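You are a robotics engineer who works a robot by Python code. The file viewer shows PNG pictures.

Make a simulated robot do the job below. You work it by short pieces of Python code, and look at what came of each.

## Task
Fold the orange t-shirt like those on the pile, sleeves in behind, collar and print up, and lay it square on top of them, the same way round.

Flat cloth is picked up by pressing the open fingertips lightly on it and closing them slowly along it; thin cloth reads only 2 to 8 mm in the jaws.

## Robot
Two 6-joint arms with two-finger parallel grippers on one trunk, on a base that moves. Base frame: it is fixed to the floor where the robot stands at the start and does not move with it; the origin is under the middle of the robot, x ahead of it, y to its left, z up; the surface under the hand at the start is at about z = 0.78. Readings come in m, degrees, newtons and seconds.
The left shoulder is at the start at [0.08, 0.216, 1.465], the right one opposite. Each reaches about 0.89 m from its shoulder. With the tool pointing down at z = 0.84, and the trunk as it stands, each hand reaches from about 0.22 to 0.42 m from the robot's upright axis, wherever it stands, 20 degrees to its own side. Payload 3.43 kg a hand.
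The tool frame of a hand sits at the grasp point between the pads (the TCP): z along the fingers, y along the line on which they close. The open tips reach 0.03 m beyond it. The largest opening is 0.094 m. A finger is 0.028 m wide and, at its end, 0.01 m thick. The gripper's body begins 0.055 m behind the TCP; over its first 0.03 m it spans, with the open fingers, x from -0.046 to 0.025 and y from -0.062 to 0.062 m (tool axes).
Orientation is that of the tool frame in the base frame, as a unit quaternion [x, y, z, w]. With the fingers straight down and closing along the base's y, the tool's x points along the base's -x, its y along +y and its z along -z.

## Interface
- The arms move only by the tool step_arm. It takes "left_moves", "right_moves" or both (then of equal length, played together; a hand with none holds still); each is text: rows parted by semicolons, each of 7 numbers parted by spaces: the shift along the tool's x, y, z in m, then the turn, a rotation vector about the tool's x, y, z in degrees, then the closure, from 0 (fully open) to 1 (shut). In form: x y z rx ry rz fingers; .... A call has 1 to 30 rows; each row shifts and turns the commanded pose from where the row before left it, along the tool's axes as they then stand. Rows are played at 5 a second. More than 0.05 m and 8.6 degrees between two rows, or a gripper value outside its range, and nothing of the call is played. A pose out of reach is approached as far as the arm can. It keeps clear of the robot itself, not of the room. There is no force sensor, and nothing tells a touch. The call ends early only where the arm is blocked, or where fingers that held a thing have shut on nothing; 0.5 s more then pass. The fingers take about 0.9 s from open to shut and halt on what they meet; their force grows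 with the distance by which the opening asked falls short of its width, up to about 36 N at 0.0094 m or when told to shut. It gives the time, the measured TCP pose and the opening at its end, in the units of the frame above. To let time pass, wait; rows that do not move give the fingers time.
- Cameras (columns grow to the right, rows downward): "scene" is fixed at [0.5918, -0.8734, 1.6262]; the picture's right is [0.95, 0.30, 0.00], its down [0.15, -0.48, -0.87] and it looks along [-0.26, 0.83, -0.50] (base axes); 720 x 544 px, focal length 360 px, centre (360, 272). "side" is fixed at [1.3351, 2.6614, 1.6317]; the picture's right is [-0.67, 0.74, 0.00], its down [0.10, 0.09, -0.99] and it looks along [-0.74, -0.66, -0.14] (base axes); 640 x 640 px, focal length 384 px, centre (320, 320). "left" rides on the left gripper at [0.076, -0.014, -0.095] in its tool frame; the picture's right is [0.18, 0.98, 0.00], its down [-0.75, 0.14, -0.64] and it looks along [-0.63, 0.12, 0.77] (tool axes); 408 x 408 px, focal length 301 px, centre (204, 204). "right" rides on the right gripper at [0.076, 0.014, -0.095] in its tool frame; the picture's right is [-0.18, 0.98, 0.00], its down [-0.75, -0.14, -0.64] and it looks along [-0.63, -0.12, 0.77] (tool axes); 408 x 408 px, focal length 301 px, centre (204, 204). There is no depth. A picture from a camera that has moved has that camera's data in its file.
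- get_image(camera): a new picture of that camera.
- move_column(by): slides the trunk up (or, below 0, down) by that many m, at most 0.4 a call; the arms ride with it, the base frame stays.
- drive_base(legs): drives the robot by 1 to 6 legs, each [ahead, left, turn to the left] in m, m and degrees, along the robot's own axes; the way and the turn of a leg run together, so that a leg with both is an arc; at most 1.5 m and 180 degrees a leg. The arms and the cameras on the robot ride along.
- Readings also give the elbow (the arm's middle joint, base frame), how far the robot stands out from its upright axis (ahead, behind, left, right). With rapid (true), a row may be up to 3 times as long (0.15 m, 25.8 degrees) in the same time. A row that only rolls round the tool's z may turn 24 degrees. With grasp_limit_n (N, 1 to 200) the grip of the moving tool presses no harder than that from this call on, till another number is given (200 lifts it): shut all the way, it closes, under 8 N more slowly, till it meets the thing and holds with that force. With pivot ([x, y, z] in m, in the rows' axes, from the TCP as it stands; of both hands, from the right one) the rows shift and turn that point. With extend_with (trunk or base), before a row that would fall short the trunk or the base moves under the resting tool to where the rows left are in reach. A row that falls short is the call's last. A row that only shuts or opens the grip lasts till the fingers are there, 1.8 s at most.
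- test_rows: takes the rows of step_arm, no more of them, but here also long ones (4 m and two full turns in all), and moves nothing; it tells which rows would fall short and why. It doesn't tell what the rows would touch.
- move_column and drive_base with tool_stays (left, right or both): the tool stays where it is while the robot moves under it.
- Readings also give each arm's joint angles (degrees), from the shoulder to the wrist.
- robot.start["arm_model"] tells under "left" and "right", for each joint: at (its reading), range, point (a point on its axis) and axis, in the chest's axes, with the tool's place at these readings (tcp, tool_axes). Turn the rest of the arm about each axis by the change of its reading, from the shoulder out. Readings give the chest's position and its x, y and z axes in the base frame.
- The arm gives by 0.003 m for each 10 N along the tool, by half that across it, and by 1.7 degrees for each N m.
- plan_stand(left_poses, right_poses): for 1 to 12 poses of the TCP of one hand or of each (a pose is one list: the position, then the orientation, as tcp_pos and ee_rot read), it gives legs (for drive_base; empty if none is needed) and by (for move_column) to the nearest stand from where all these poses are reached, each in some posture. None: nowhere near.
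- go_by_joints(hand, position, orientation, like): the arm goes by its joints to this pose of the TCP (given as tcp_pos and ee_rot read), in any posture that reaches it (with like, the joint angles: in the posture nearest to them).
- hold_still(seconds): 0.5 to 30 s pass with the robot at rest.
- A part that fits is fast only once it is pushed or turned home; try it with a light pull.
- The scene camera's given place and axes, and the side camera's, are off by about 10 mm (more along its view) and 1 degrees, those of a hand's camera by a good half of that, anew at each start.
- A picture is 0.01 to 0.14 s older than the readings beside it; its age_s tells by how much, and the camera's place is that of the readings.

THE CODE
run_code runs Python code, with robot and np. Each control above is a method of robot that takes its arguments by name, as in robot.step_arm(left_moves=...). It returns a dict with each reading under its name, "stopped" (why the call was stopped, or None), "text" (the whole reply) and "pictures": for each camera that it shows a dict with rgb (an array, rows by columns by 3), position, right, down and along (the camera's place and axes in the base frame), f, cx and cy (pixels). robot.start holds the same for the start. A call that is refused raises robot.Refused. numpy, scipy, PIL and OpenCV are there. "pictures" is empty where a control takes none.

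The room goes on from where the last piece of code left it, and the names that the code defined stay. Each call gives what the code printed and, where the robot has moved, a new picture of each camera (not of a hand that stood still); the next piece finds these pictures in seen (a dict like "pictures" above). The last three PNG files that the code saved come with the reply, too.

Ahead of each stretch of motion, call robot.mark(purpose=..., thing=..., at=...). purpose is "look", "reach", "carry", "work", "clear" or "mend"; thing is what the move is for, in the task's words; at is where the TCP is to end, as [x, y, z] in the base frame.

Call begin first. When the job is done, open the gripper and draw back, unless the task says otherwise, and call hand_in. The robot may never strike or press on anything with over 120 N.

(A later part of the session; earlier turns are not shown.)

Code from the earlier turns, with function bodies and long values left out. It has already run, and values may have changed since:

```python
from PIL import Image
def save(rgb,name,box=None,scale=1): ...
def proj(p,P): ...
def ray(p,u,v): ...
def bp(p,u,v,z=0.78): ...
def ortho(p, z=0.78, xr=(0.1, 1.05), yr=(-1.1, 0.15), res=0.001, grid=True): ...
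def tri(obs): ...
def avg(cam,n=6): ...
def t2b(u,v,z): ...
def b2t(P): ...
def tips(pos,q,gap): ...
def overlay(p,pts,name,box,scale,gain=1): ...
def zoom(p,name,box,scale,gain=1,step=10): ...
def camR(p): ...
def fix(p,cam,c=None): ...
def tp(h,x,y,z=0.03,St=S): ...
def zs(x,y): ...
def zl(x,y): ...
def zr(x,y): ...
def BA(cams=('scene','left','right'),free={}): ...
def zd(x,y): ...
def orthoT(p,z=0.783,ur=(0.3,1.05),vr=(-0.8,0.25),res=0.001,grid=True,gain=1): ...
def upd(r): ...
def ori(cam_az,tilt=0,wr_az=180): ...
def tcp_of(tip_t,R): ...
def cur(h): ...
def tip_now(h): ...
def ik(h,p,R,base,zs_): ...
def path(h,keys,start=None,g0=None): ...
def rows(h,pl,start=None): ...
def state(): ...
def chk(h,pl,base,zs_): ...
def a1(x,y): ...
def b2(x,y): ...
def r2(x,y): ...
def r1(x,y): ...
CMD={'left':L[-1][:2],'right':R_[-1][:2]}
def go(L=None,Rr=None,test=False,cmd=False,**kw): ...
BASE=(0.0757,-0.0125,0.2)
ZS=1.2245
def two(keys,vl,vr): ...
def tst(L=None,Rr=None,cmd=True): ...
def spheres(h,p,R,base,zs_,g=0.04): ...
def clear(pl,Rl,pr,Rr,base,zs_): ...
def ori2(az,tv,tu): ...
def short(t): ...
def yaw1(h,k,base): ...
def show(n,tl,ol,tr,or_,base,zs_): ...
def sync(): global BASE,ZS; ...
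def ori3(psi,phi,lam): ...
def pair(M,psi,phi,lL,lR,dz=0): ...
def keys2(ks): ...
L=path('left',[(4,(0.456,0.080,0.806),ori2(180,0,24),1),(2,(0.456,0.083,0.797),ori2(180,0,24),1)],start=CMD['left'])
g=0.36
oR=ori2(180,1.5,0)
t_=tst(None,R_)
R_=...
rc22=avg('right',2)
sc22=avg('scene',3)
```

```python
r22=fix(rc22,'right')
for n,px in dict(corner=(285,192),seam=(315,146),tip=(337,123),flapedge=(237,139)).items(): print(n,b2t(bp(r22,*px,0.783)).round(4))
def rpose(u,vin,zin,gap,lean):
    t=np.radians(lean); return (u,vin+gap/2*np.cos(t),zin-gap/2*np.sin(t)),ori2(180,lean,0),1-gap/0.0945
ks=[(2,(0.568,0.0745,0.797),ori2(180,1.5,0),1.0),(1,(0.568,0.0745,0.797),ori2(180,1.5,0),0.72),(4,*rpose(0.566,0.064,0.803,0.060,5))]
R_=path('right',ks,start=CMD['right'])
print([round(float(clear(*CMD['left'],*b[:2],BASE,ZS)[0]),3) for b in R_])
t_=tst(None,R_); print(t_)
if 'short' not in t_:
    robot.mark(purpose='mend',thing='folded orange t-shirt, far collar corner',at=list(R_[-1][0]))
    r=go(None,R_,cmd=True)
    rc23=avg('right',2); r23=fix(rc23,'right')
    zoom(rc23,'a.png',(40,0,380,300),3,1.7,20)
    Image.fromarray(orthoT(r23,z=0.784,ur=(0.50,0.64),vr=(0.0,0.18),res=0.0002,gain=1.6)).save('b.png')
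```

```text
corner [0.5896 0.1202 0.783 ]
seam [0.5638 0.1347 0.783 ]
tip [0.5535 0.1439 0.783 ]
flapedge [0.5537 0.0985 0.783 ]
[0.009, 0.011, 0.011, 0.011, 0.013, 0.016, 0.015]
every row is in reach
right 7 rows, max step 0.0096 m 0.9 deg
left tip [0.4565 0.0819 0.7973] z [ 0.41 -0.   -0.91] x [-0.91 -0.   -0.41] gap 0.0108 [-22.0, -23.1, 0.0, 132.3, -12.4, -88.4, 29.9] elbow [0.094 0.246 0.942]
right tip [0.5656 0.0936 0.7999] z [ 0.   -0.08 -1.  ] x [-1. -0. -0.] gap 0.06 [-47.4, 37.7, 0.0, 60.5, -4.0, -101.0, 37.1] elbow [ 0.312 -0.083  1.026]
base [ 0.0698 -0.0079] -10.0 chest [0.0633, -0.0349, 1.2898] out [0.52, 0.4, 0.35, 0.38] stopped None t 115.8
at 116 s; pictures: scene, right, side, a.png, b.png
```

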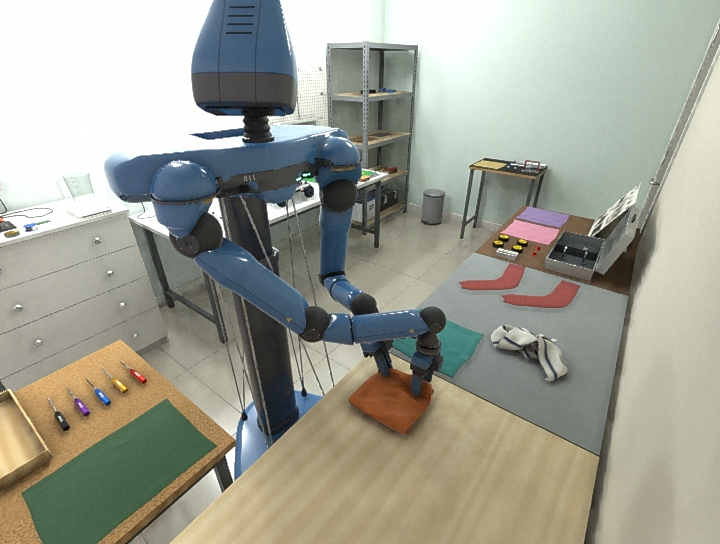

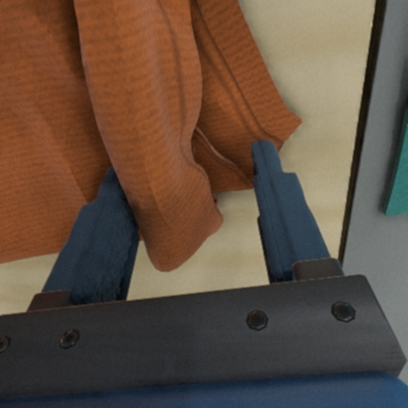

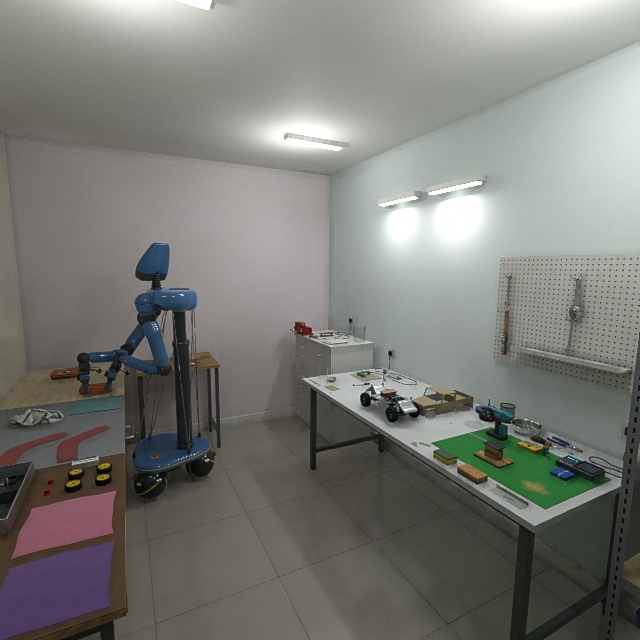

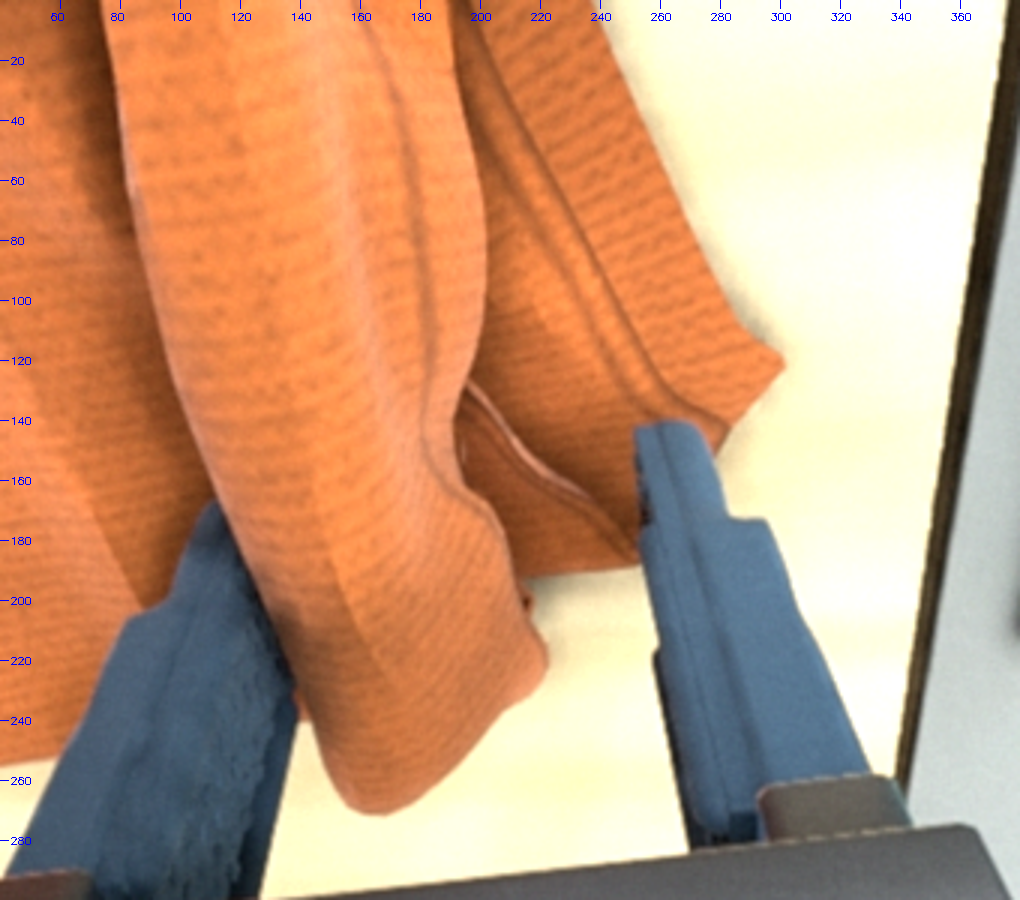

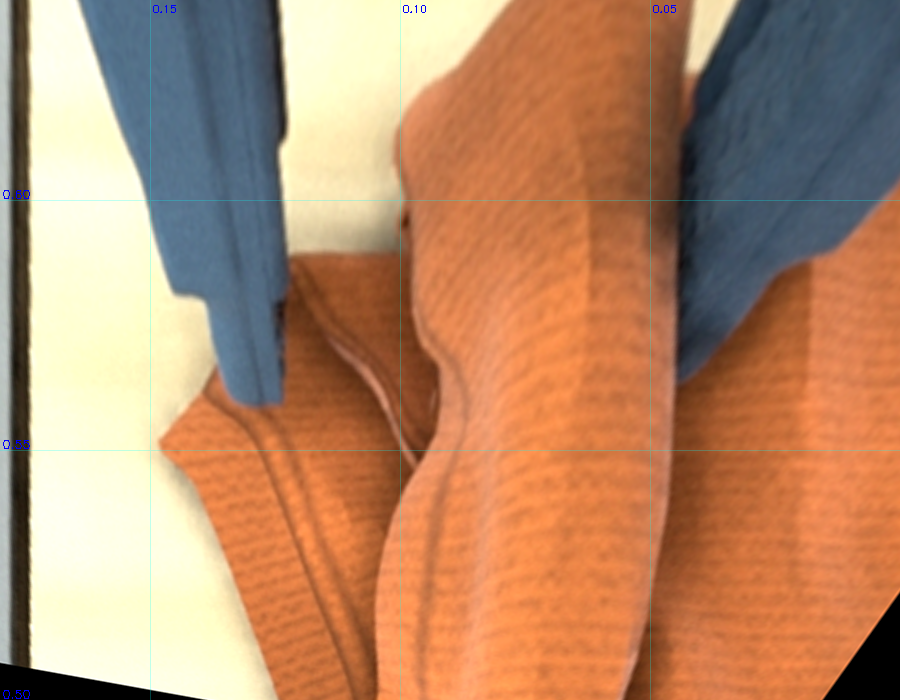

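```python
def lean_for(gap,dh=0.0065): return np.degrees(np.arcsin(dh/(gap+0.004)))
zin=0.7857; vin=0.062; uu=0.566
ks=[(4,*rpose(uu,vin,zin,0.060,lean_for(0.060)))]+[(1,*rpose(uu,vin,zin,gp,lean_for(gp))) for gp in(0.056,0.052,0.048,0.044,0.040,0.036)]
R_=path('right',ks,start=CMD['right'])
print([round(float(clear(*CMD['left'],*b[:2],BASE,ZS)[0]),3) for b in R_])
t_=tst(None,R_); print(t_)
if 'short' not in t_:
    robot.mark(purpose='mend',thing='folded orange t-shirt, far collar corner',at=list(R_[-1][0]))
    r=go(None,R_,cmd=True)
    rc24=avg('right',2); r24=fix(rc24,'right')
    zoom(rc24,'a.png',(40,0,380,300),3,1.7,20)
    Image.fromarray(orthoT(r24,z=0.784,ur=(0.50,0.64),vr=(0.0,0.18),res=0.0002,gain=1.6)).save('b.png')
```

```text
[0.014, 0.014, 0.014, 0.013, 0.013, 0.013, 0.012, 0.012, 0.011, 0.011]
every row is in reach
right 10 rows, max step 0.0073 m 0.9 deg
left tip [0.456  0.0819 0.7974] z [ 0.41  0.   -0.91] x [-0.91 -0.   -0.41] gap 0.0108 [-22.0, -23.1, 0.0, 132.3, -12.5, -88.4, 29.9] elbow [0.094 0.246 0.942]
right tip [0.5662 0.0807 0.7859] z [ 0.   -0.16 -0.99] x [-1.  0. -0.] gap 0.0339 [-47.8, 38.7, 0.0, 55.7, -7.4, -100.0, 37.3] elbow [ 0.315 -0.079  1.03 ]
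base [ 0.0698 -0.0079] -10.0 chest [0.0622, -0.0348, 1.2898] out [0.52, 0.4, 0.35, 0.38] stopped None t 118.2
at 118 s; pictures: scene, right, side, a.png, b.png
```

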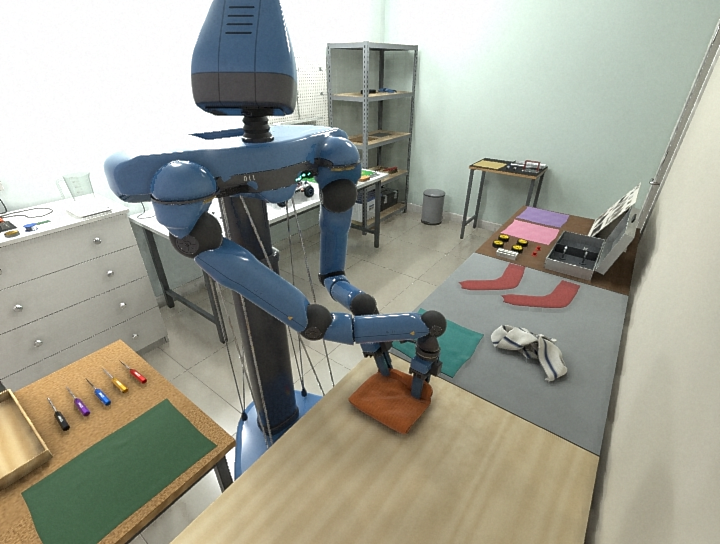

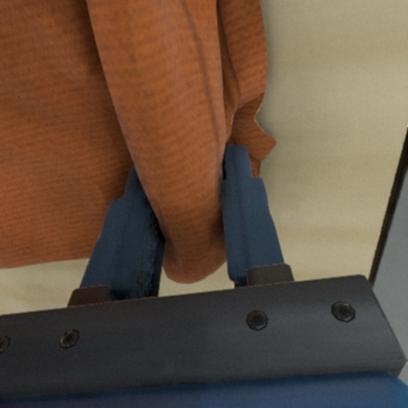

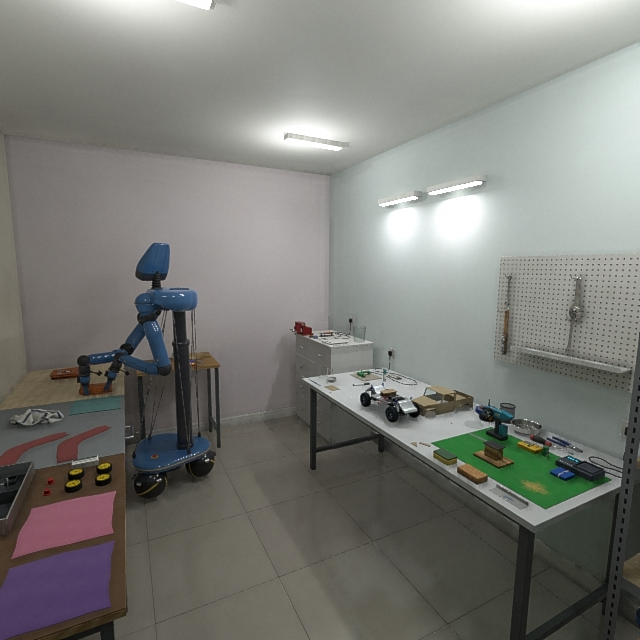

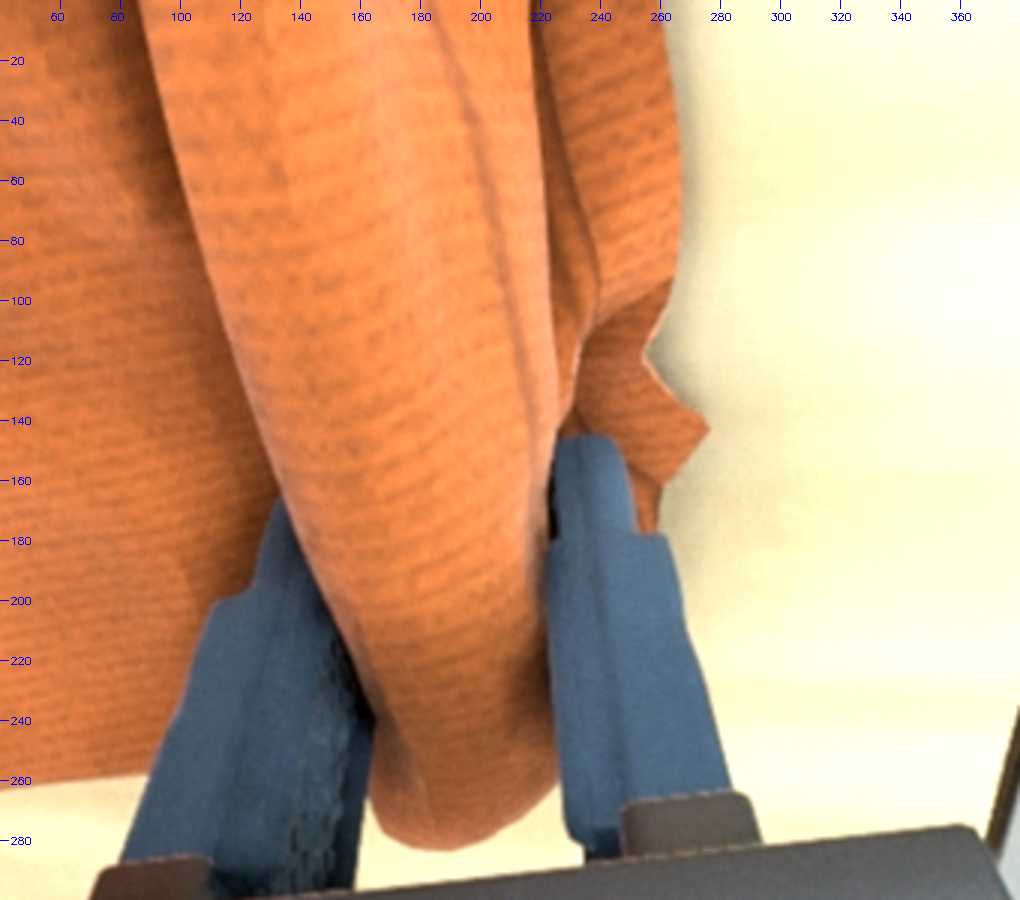

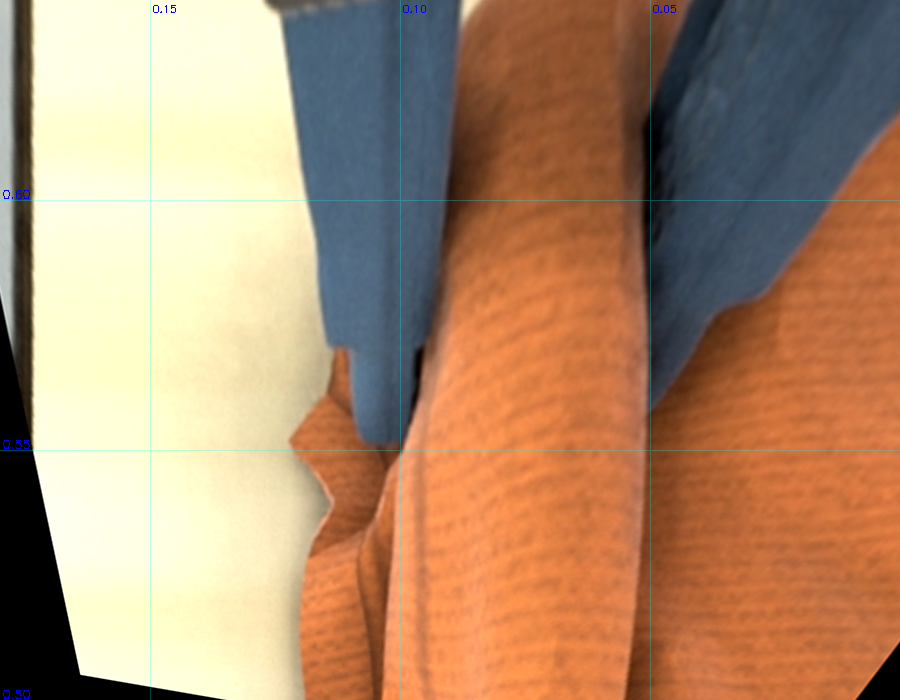

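```python
ks=[(1,*rpose(uu,vin,zin,gp,min(14.5,lean_for(gp)))) for gp in(0.031,0.026,0.021,0.016)]
t,o,_=rpose(uu,vin,zin,0.014,14.5); ks.append((1,t,o,1.0))
R_=path('right',ks,start=CMD['right'])
t_=tst(None,R_); print(t_)
if 'short' not in t_:
    robot.mark(purpose='mend',thing='folded orange t-shirt, far collar corner',at=list(R_[-1][0]))
    r=go(None,R_,cmd=True)
    rc25=avg('right',2); sc25=avg('scene',3)
    zoom(rc25,'a.png',(40,0,380,300),3,1.7,20); zoom(sc25,'b.png',(330,340,460,450),9,1.6,10)
```

```text
every row is in reach
right 5 rows, max step 0.0025 m 2.0 deg
left tip [0.4562 0.0819 0.7976] z [ 0.41 -0.   -0.91] x [-0.91 -0.   -0.41] gap 0.0108 [-22.0, -23.1, 0.0, 132.3, -12.5, -88.3, 29.9] elbow [0.094 0.246 0.942]
right tip [0.5661 0.0692 0.7864] z [-0.   -0.25 -0.97] x [-1.  0.  0.] gap 0.012 [-48.5, 40.3, 0.0, 52.1, -11.4, -101.5, 37.6] elbow [ 0.319 -0.072  1.038]
base [ 0.0698 -0.0079] -10.0 chest [0.0626, -0.0347, 1.2898] out [0.52, 0.4, 0.35, 0.38] stopped None t 119.9
at 120 s; pictures: scene, right, side, a.png, b.png
```

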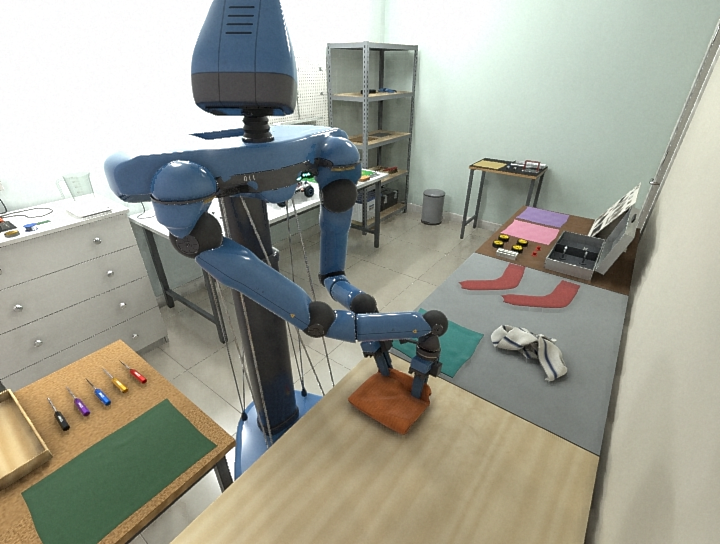

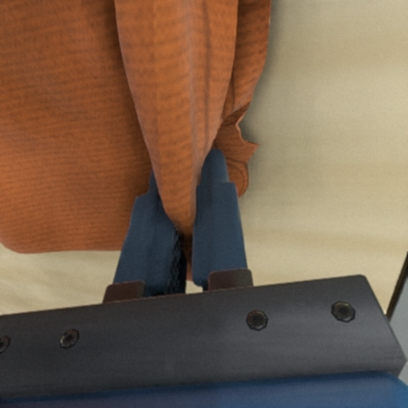

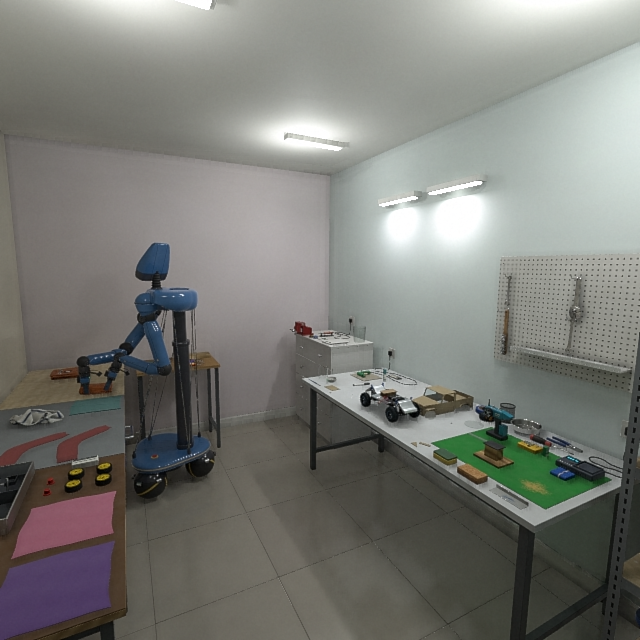

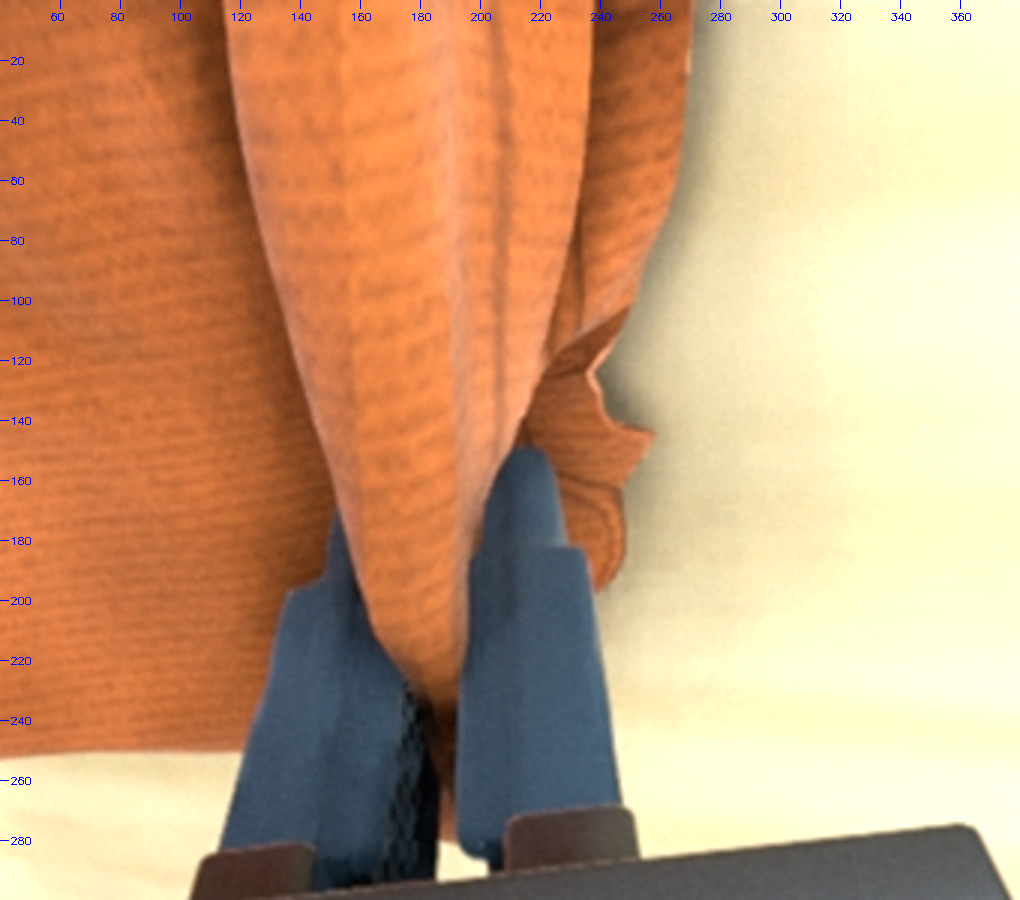

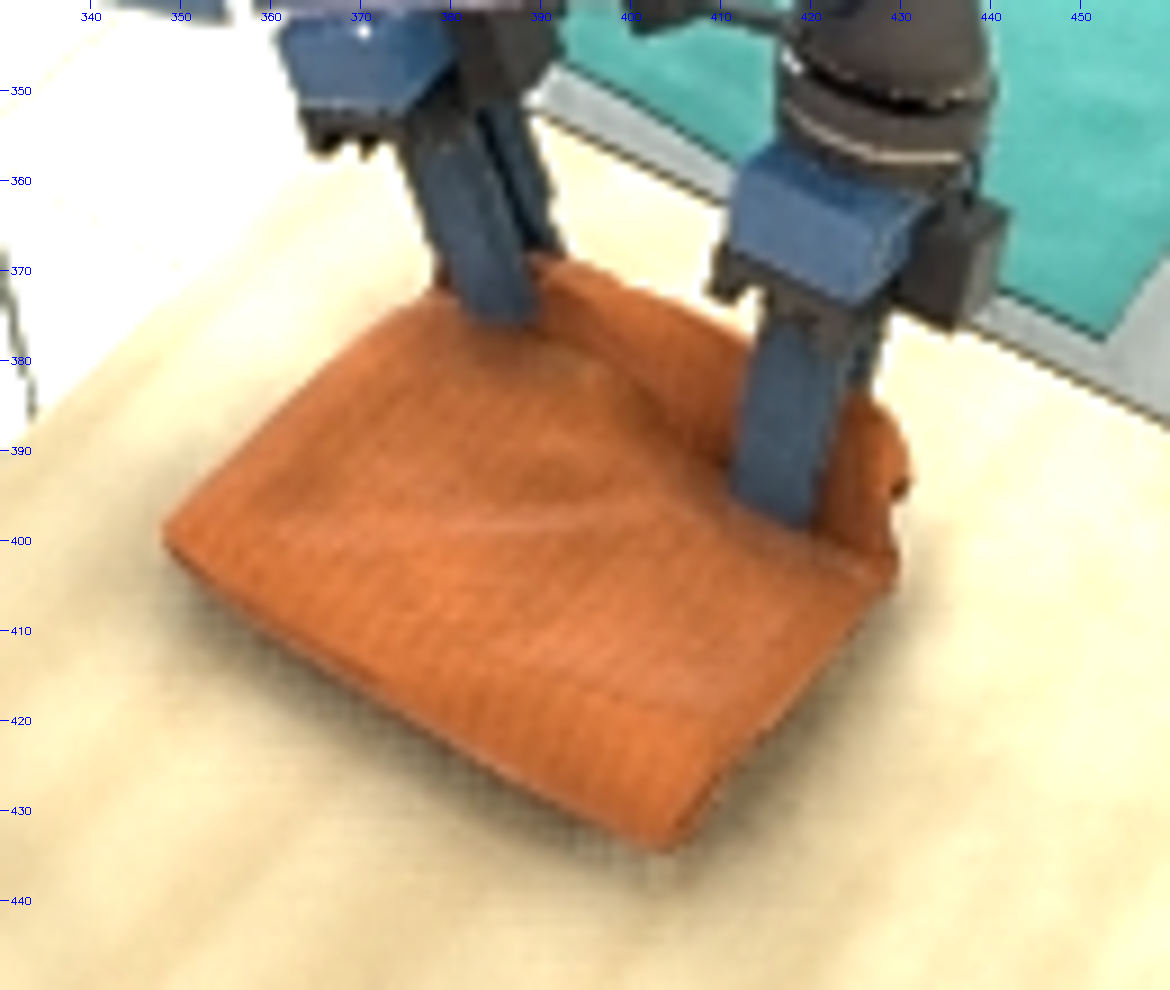

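```python
HW=0.0555; OFF=0.0065
def pair(M,psi,phi,lL,lR,al=0):
    ps=np.radians(psi); a=np.radians(al)
    d=np.array([np.cos(ps),np.sin(ps),0])*HW; c=np.array([-np.sin(ps)*np.cos(a),np.cos(ps)*np.cos(a),np.sin(a)])*OFF
    return np.array(M)-d+c,ori3(psi,phi,lL),np.array(M)+d-c,ori3(psi,phi,lR)
L,R_=keys2([(3,((0.511,0.075,0.808),0,-3,25,0,5)),(4,((0.514,0.056,0.852),-5,5,31,5,25))])
print([round(float(clear(*a[:2],*b[:2],BASE,ZS)[0]),3) for a,b in zip(L,R_)])
t_=tst(L,R_); print(t_)
if 'short' not in t_:
    robot.mark(purpose='carry',thing='folded orange t-shirt',at=list(t2b(0.69,-0.545,0.85)))
    r=go(L,R_,cmd=True)
    lc26=avg('left',2); rc26=avg('right',2); sd26=avg('side',4)
    zoom(lc26,'a.png',(40,0,380,300),3,1.8,20); zoom(rc26,'b.png',(40,0,380,300),3,1.7,20); zoom(sd26,'c.png',(65,365,125,405),18,2.4,10)
```

```text
[0.009, 0.008, 0.01, 0.011, 0.01, 0.008, 0.006]
every row is in reach
left 7 rows, max step 0.0158 m 2.8 deg
right 7 rows, max step 0.0150 m 3.8 deg
left tip [0.4595 0.0648 0.8543] z [ 0.52  0.03 -0.85] x [-0.85  0.11 -0.51] gap 0.0108 [-31.3, -21.6, 0.0, 139.4, -21.3, -93.8, 28.8] elbow [0.112 0.254 0.939]
right tip [0.5682 0.0444 0.8487] z [ 0.09  0.08 -0.99] x [-0.99  0.09 -0.08] gap 0.0117 [-41.0, 27.6, 0.0, 86.5, 1.0, -107.3, 36.7] elbow [ 0.286 -0.132  0.986]
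base [ 0.0698 -0.0079] -10.0 chest [0.0631, -0.0354, 1.2898] out [0.52, 0.4, 0.35, 0.38] stopped None t 121.8
at 122 s; pictures: scene, right, left, side, a.png, b.png, c.png
```

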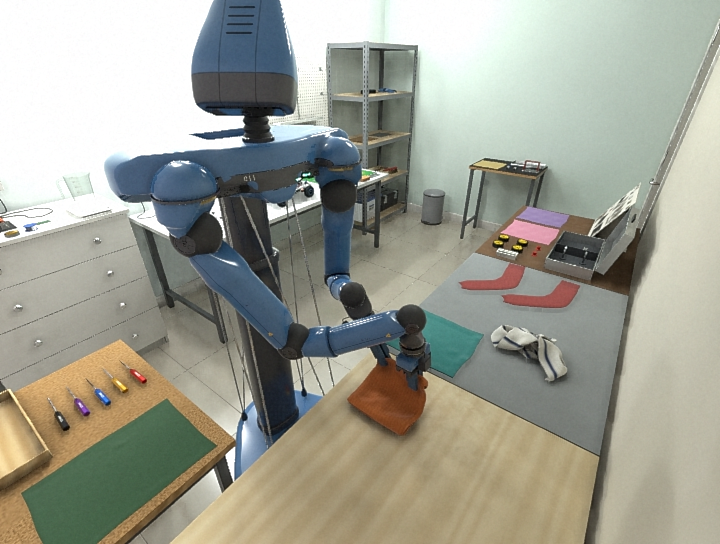

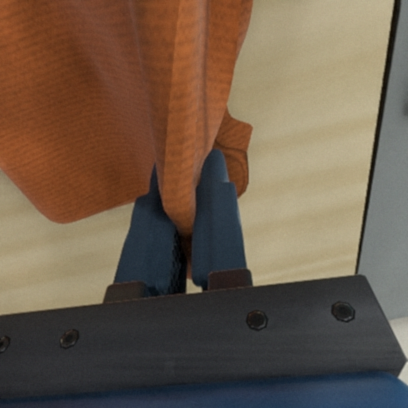

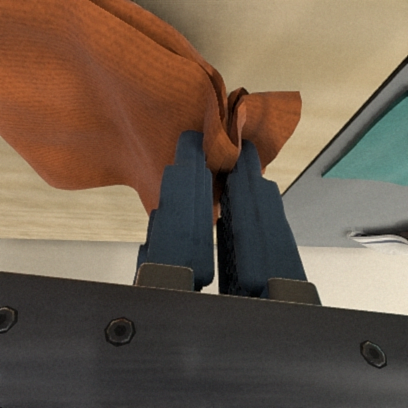

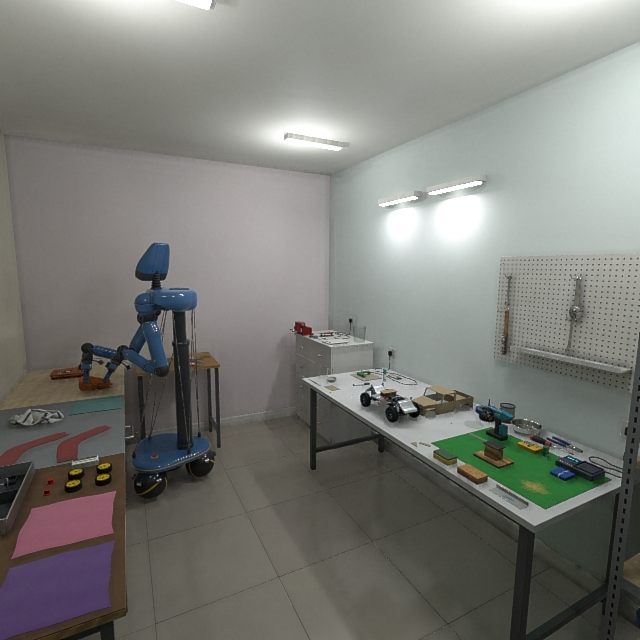

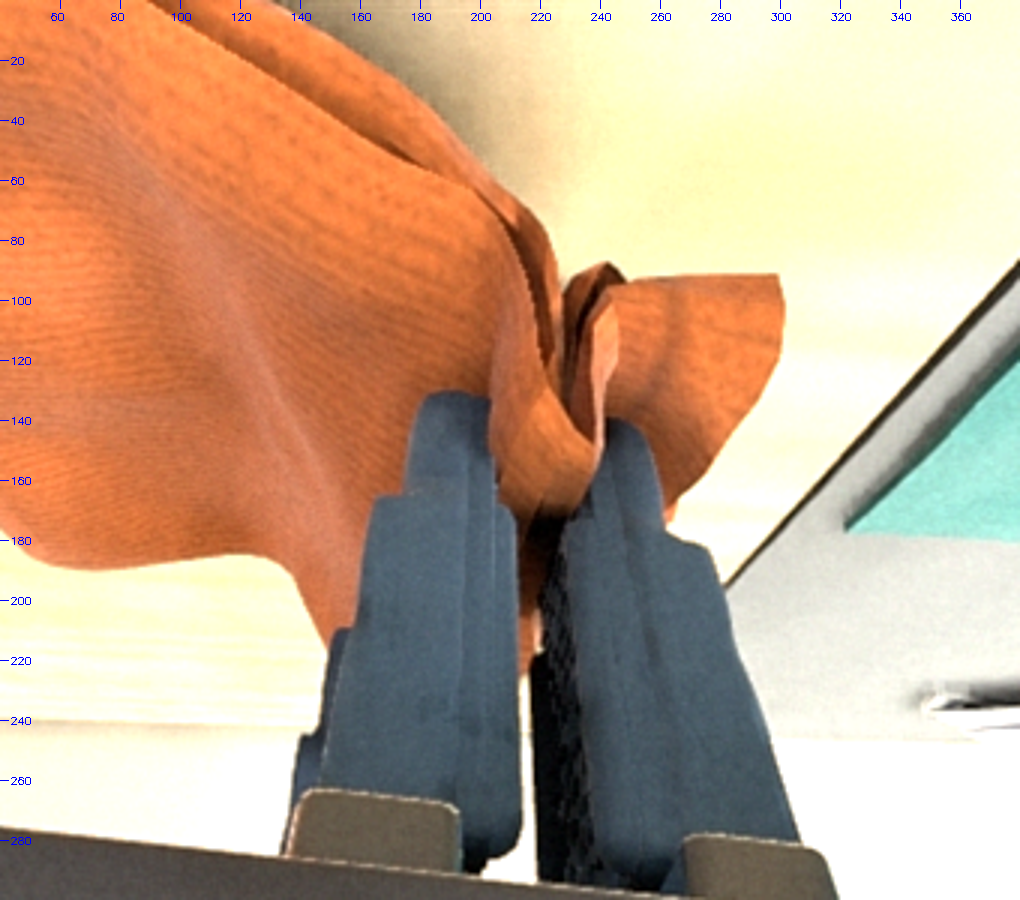

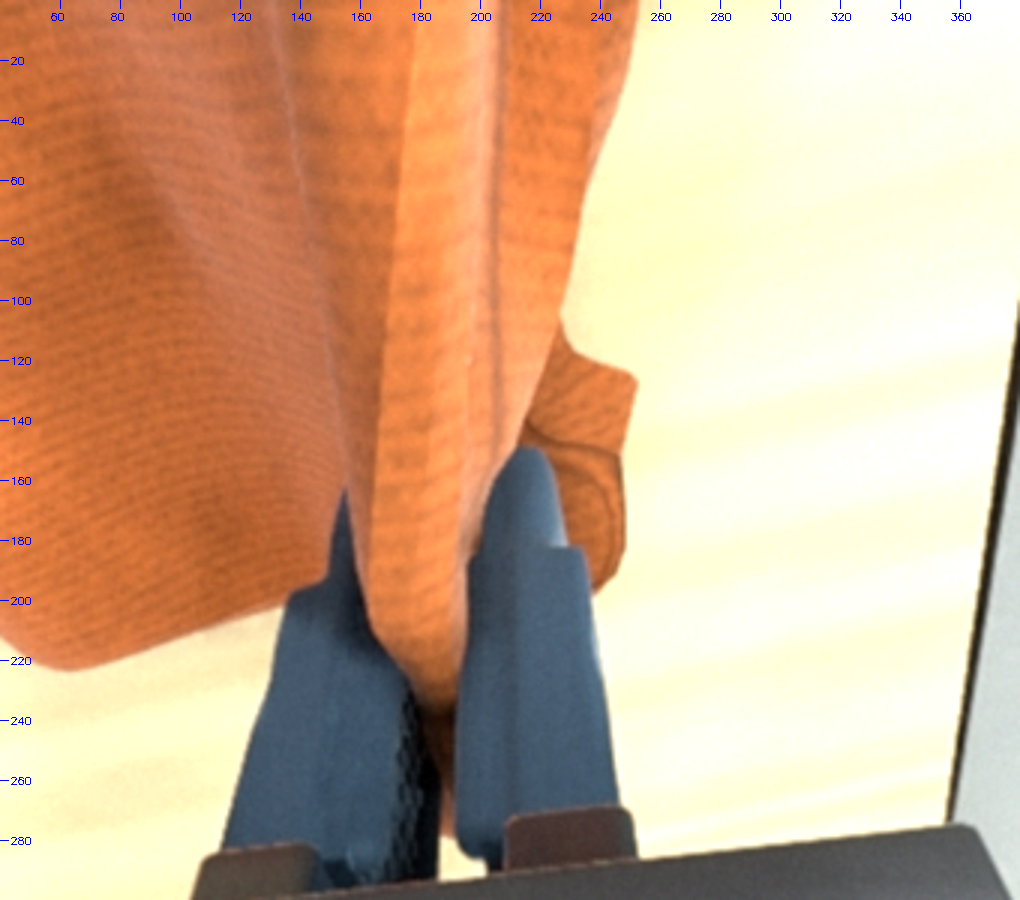

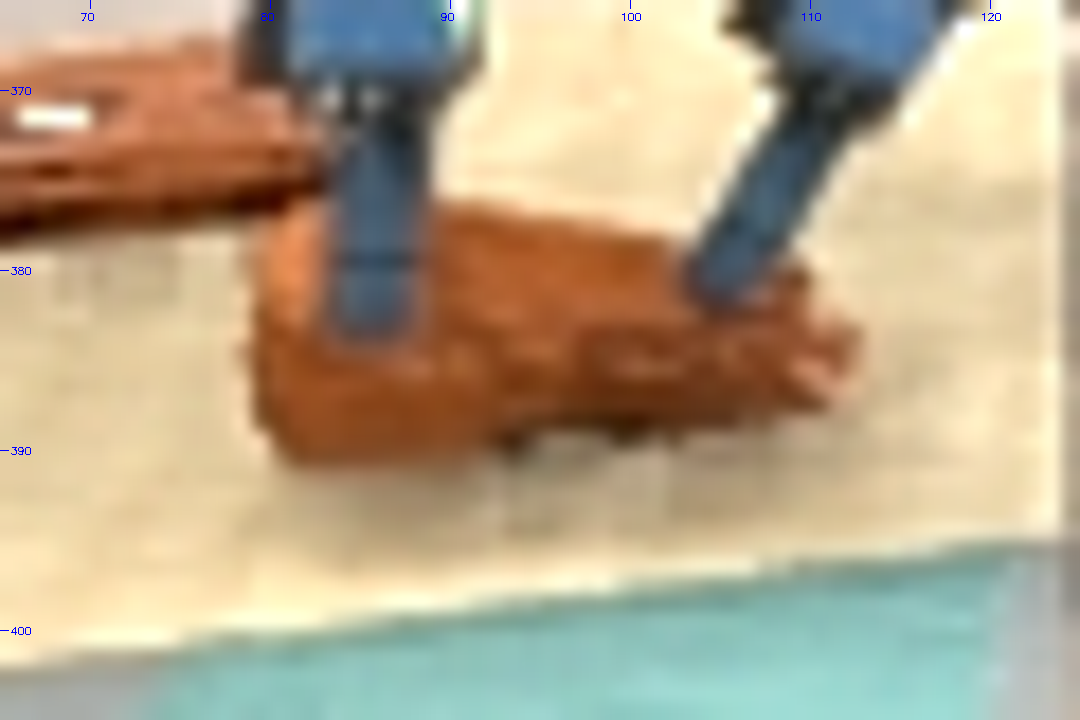

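```python
L,R_=keys2([(5,((0.532,-0.005,0.912),-25,22,40,10,60)),(5,((0.558,-0.08,0.968),-50,44,38,9,90)),(6,((0.61,-0.16,1.005),-76,60,29,1,90))])
print([round(float(clear(*a[:2],*b[:2],BASE,ZS)[0]),3) for a,b in zip(L,R_)])
chk('left',L,BASE,ZS);chk('right',R_,BASE,ZS)
t_=tst(L,R_); print(t_)
if 'short' not in t_:
    robot.mark(purpose='carry',thing='folded orange t-shirt',at=list(t2b(0.69,-0.545,0.85)))
    r=go(L,R_,cmd=True)
    sc27=avg('scene',3); sd27=avg('side',3)
    zoom(sc27,'a.png',(320,280,480,480),6,1.5,20); zoom(sd27,'b.png',(50,325,130,400),13,2.4,10)
```

```text
[0.006, 0.006, 0.007, 0.007, 0.008, 0.007, 0.007, 0.006, 0.006, 0.007, 0.007, 0.007, 0.008, 0.009, 0.01, 0.012]
left D 0.292 0.353 wp max 88 elbow zmin 0.926
right D 0.354 0.525 wp max 101 elbow zmin 0.929
every row is in reach
left 16 rows, max step 0.0181 m 6.5 deg
right 16 rows, max step 0.0221 m 6.6 deg
left tip [ 0.5979 -0.1076  1.0114] z [ 0.85 -0.29 -0.43] x [ 0.2   0.95 -0.25] gap 0.0102 [-37.6, 2.0, 0.0, 129.9, -26.7, -72.5, -52.1] elbow [0.22  0.153 0.929]
right tip [ 0.6235 -0.2141  0.9981] z [ 0.84  0.19 -0.5 ] x [-0.23  0.97 -0.01] gap 0.0114 [-5.5, 2.5, 0.0, 130.0, 15.2, -74.3, 76.3] elbow [ 0.167 -0.24   0.93 ]
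base [ 0.0698 -0.0079] -10.0 chest [0.0634, -0.0351, 1.2898] out [0.59, 0.4, 0.35, 0.38] stopped None t 125.7
at 127 s; pictures: scene, right, left, side, a.png, b.png
```

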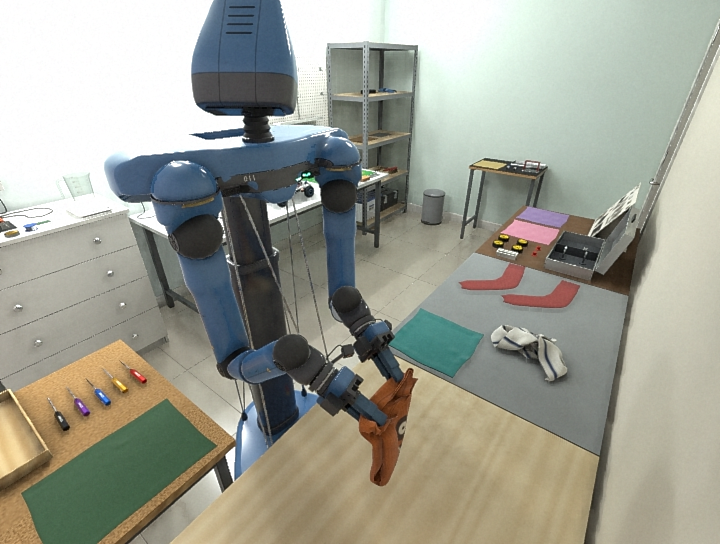

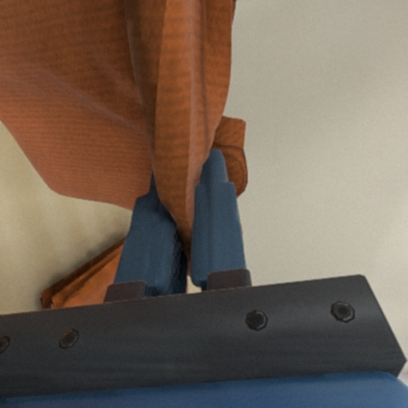

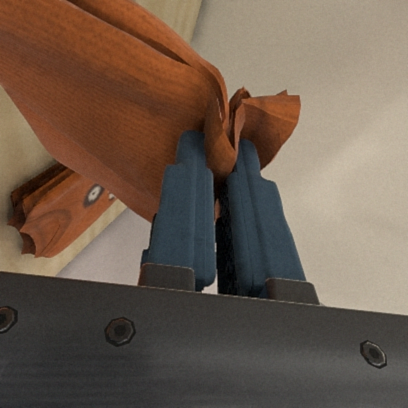

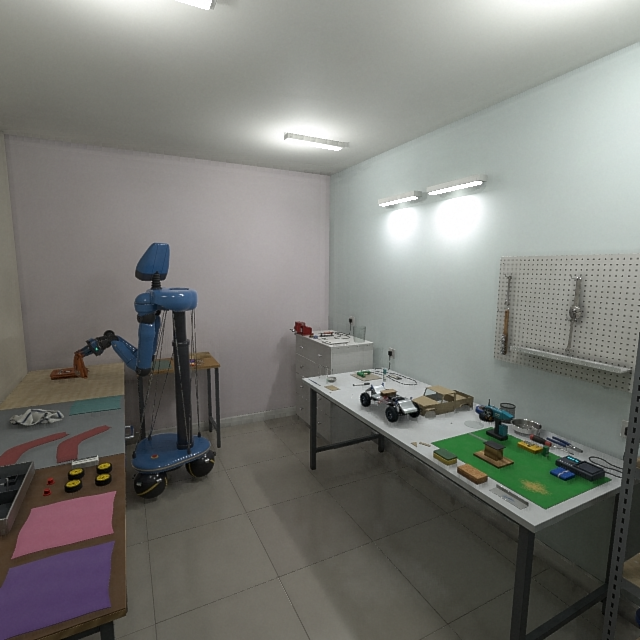

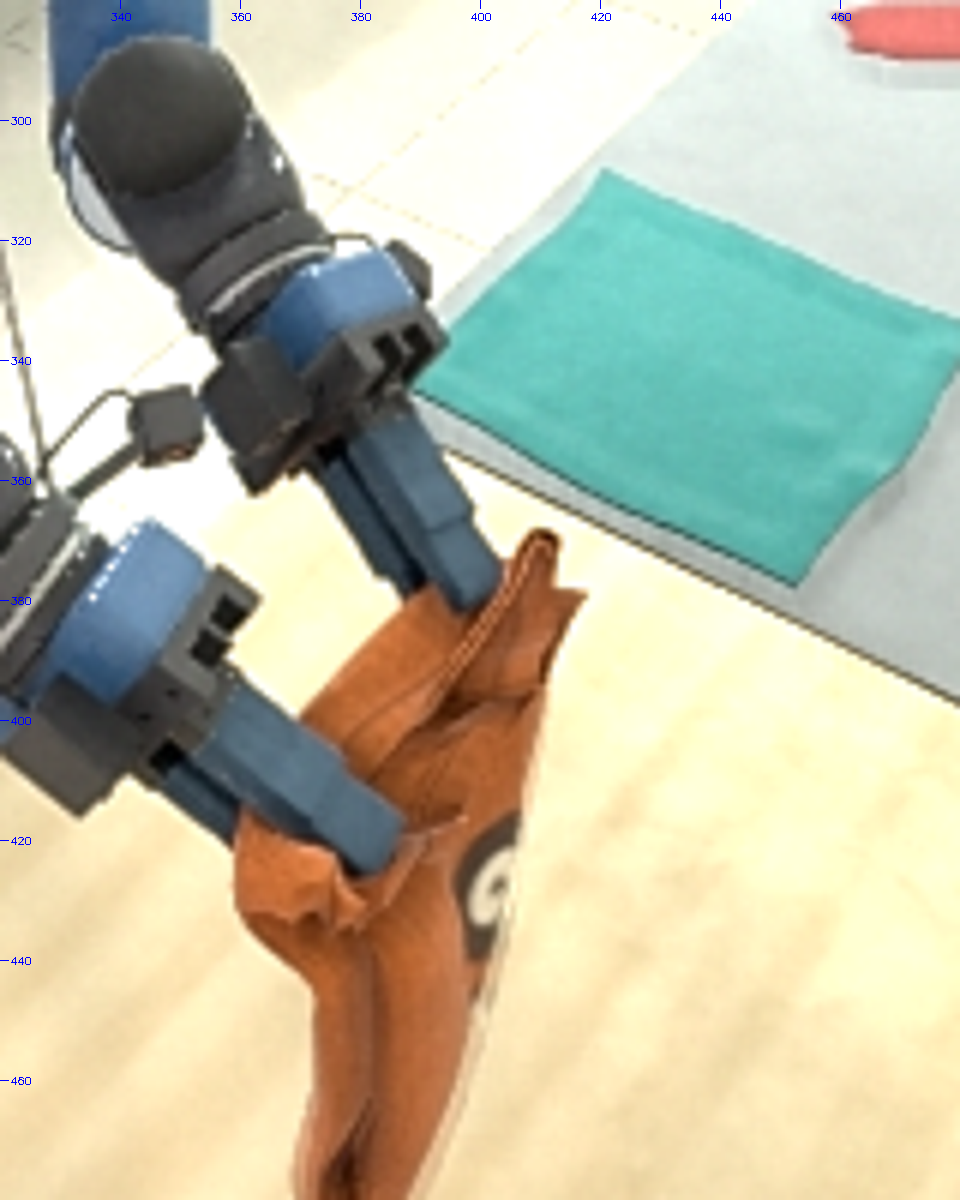

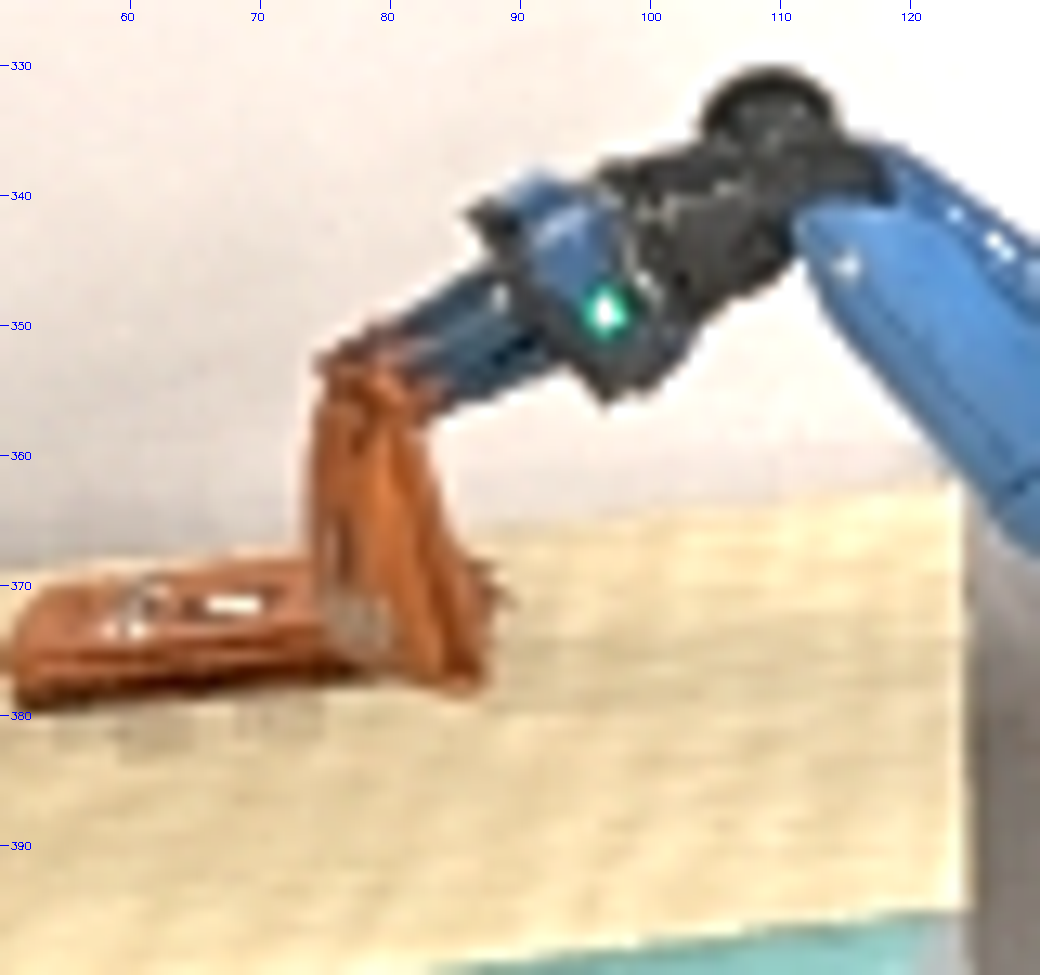

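```python
robot.mark(purpose='carry',thing='folded orange t-shirt',at=list(t2b(0.69,-0.545,0.85)))
r=upd(robot.drive_base(legs=[[0,-0.008,-14]])); state(); sync()
sc28=avg('scene',3); sd28=avg('side',4); lc28=avg('left',2); rc28=avg('right',2)
zoom(sc28,'a.png',(240,340,420,544),5.5,1.5,20); zoom(sd28,'b.png',(50,325,130,400),13,2.4,10)
```

```text
left tip [ 0.5555 -0.2414  1.0115] z [ 0.76 -0.49 -0.44] x [ 0.42  0.87 -0.24] gap 0.0099 [-37.8, 2.1, 0.0, 129.9, -27.1, -73.0, -52.4] elbow [0.253 0.102 0.929]
right tip [ 0.555  -0.3509  0.9985] z [ 0.86 -0.02 -0.5 ] x [ 0.02  1.   -0.01] gap 0.0114 [-5.5, 2.5, 0.0, 130.0, 15.2, -74.3, 76.2] elbow [ 0.106 -0.264  0.93 ]
base [ 0.0732 -0.018 ] -23.800000000000004 chest [0.0582, -0.0424, 1.2898] out [0.59, 0.39, 0.37, 0.36] stopped None t 129.3
(np.float64(0.07249639157663602), np.float64(-0.01884811815080947), np.float64(-23.800000000000004)) 1.2898
at 131 s; pictures: scene, right, left, side, a.png, b.png
```

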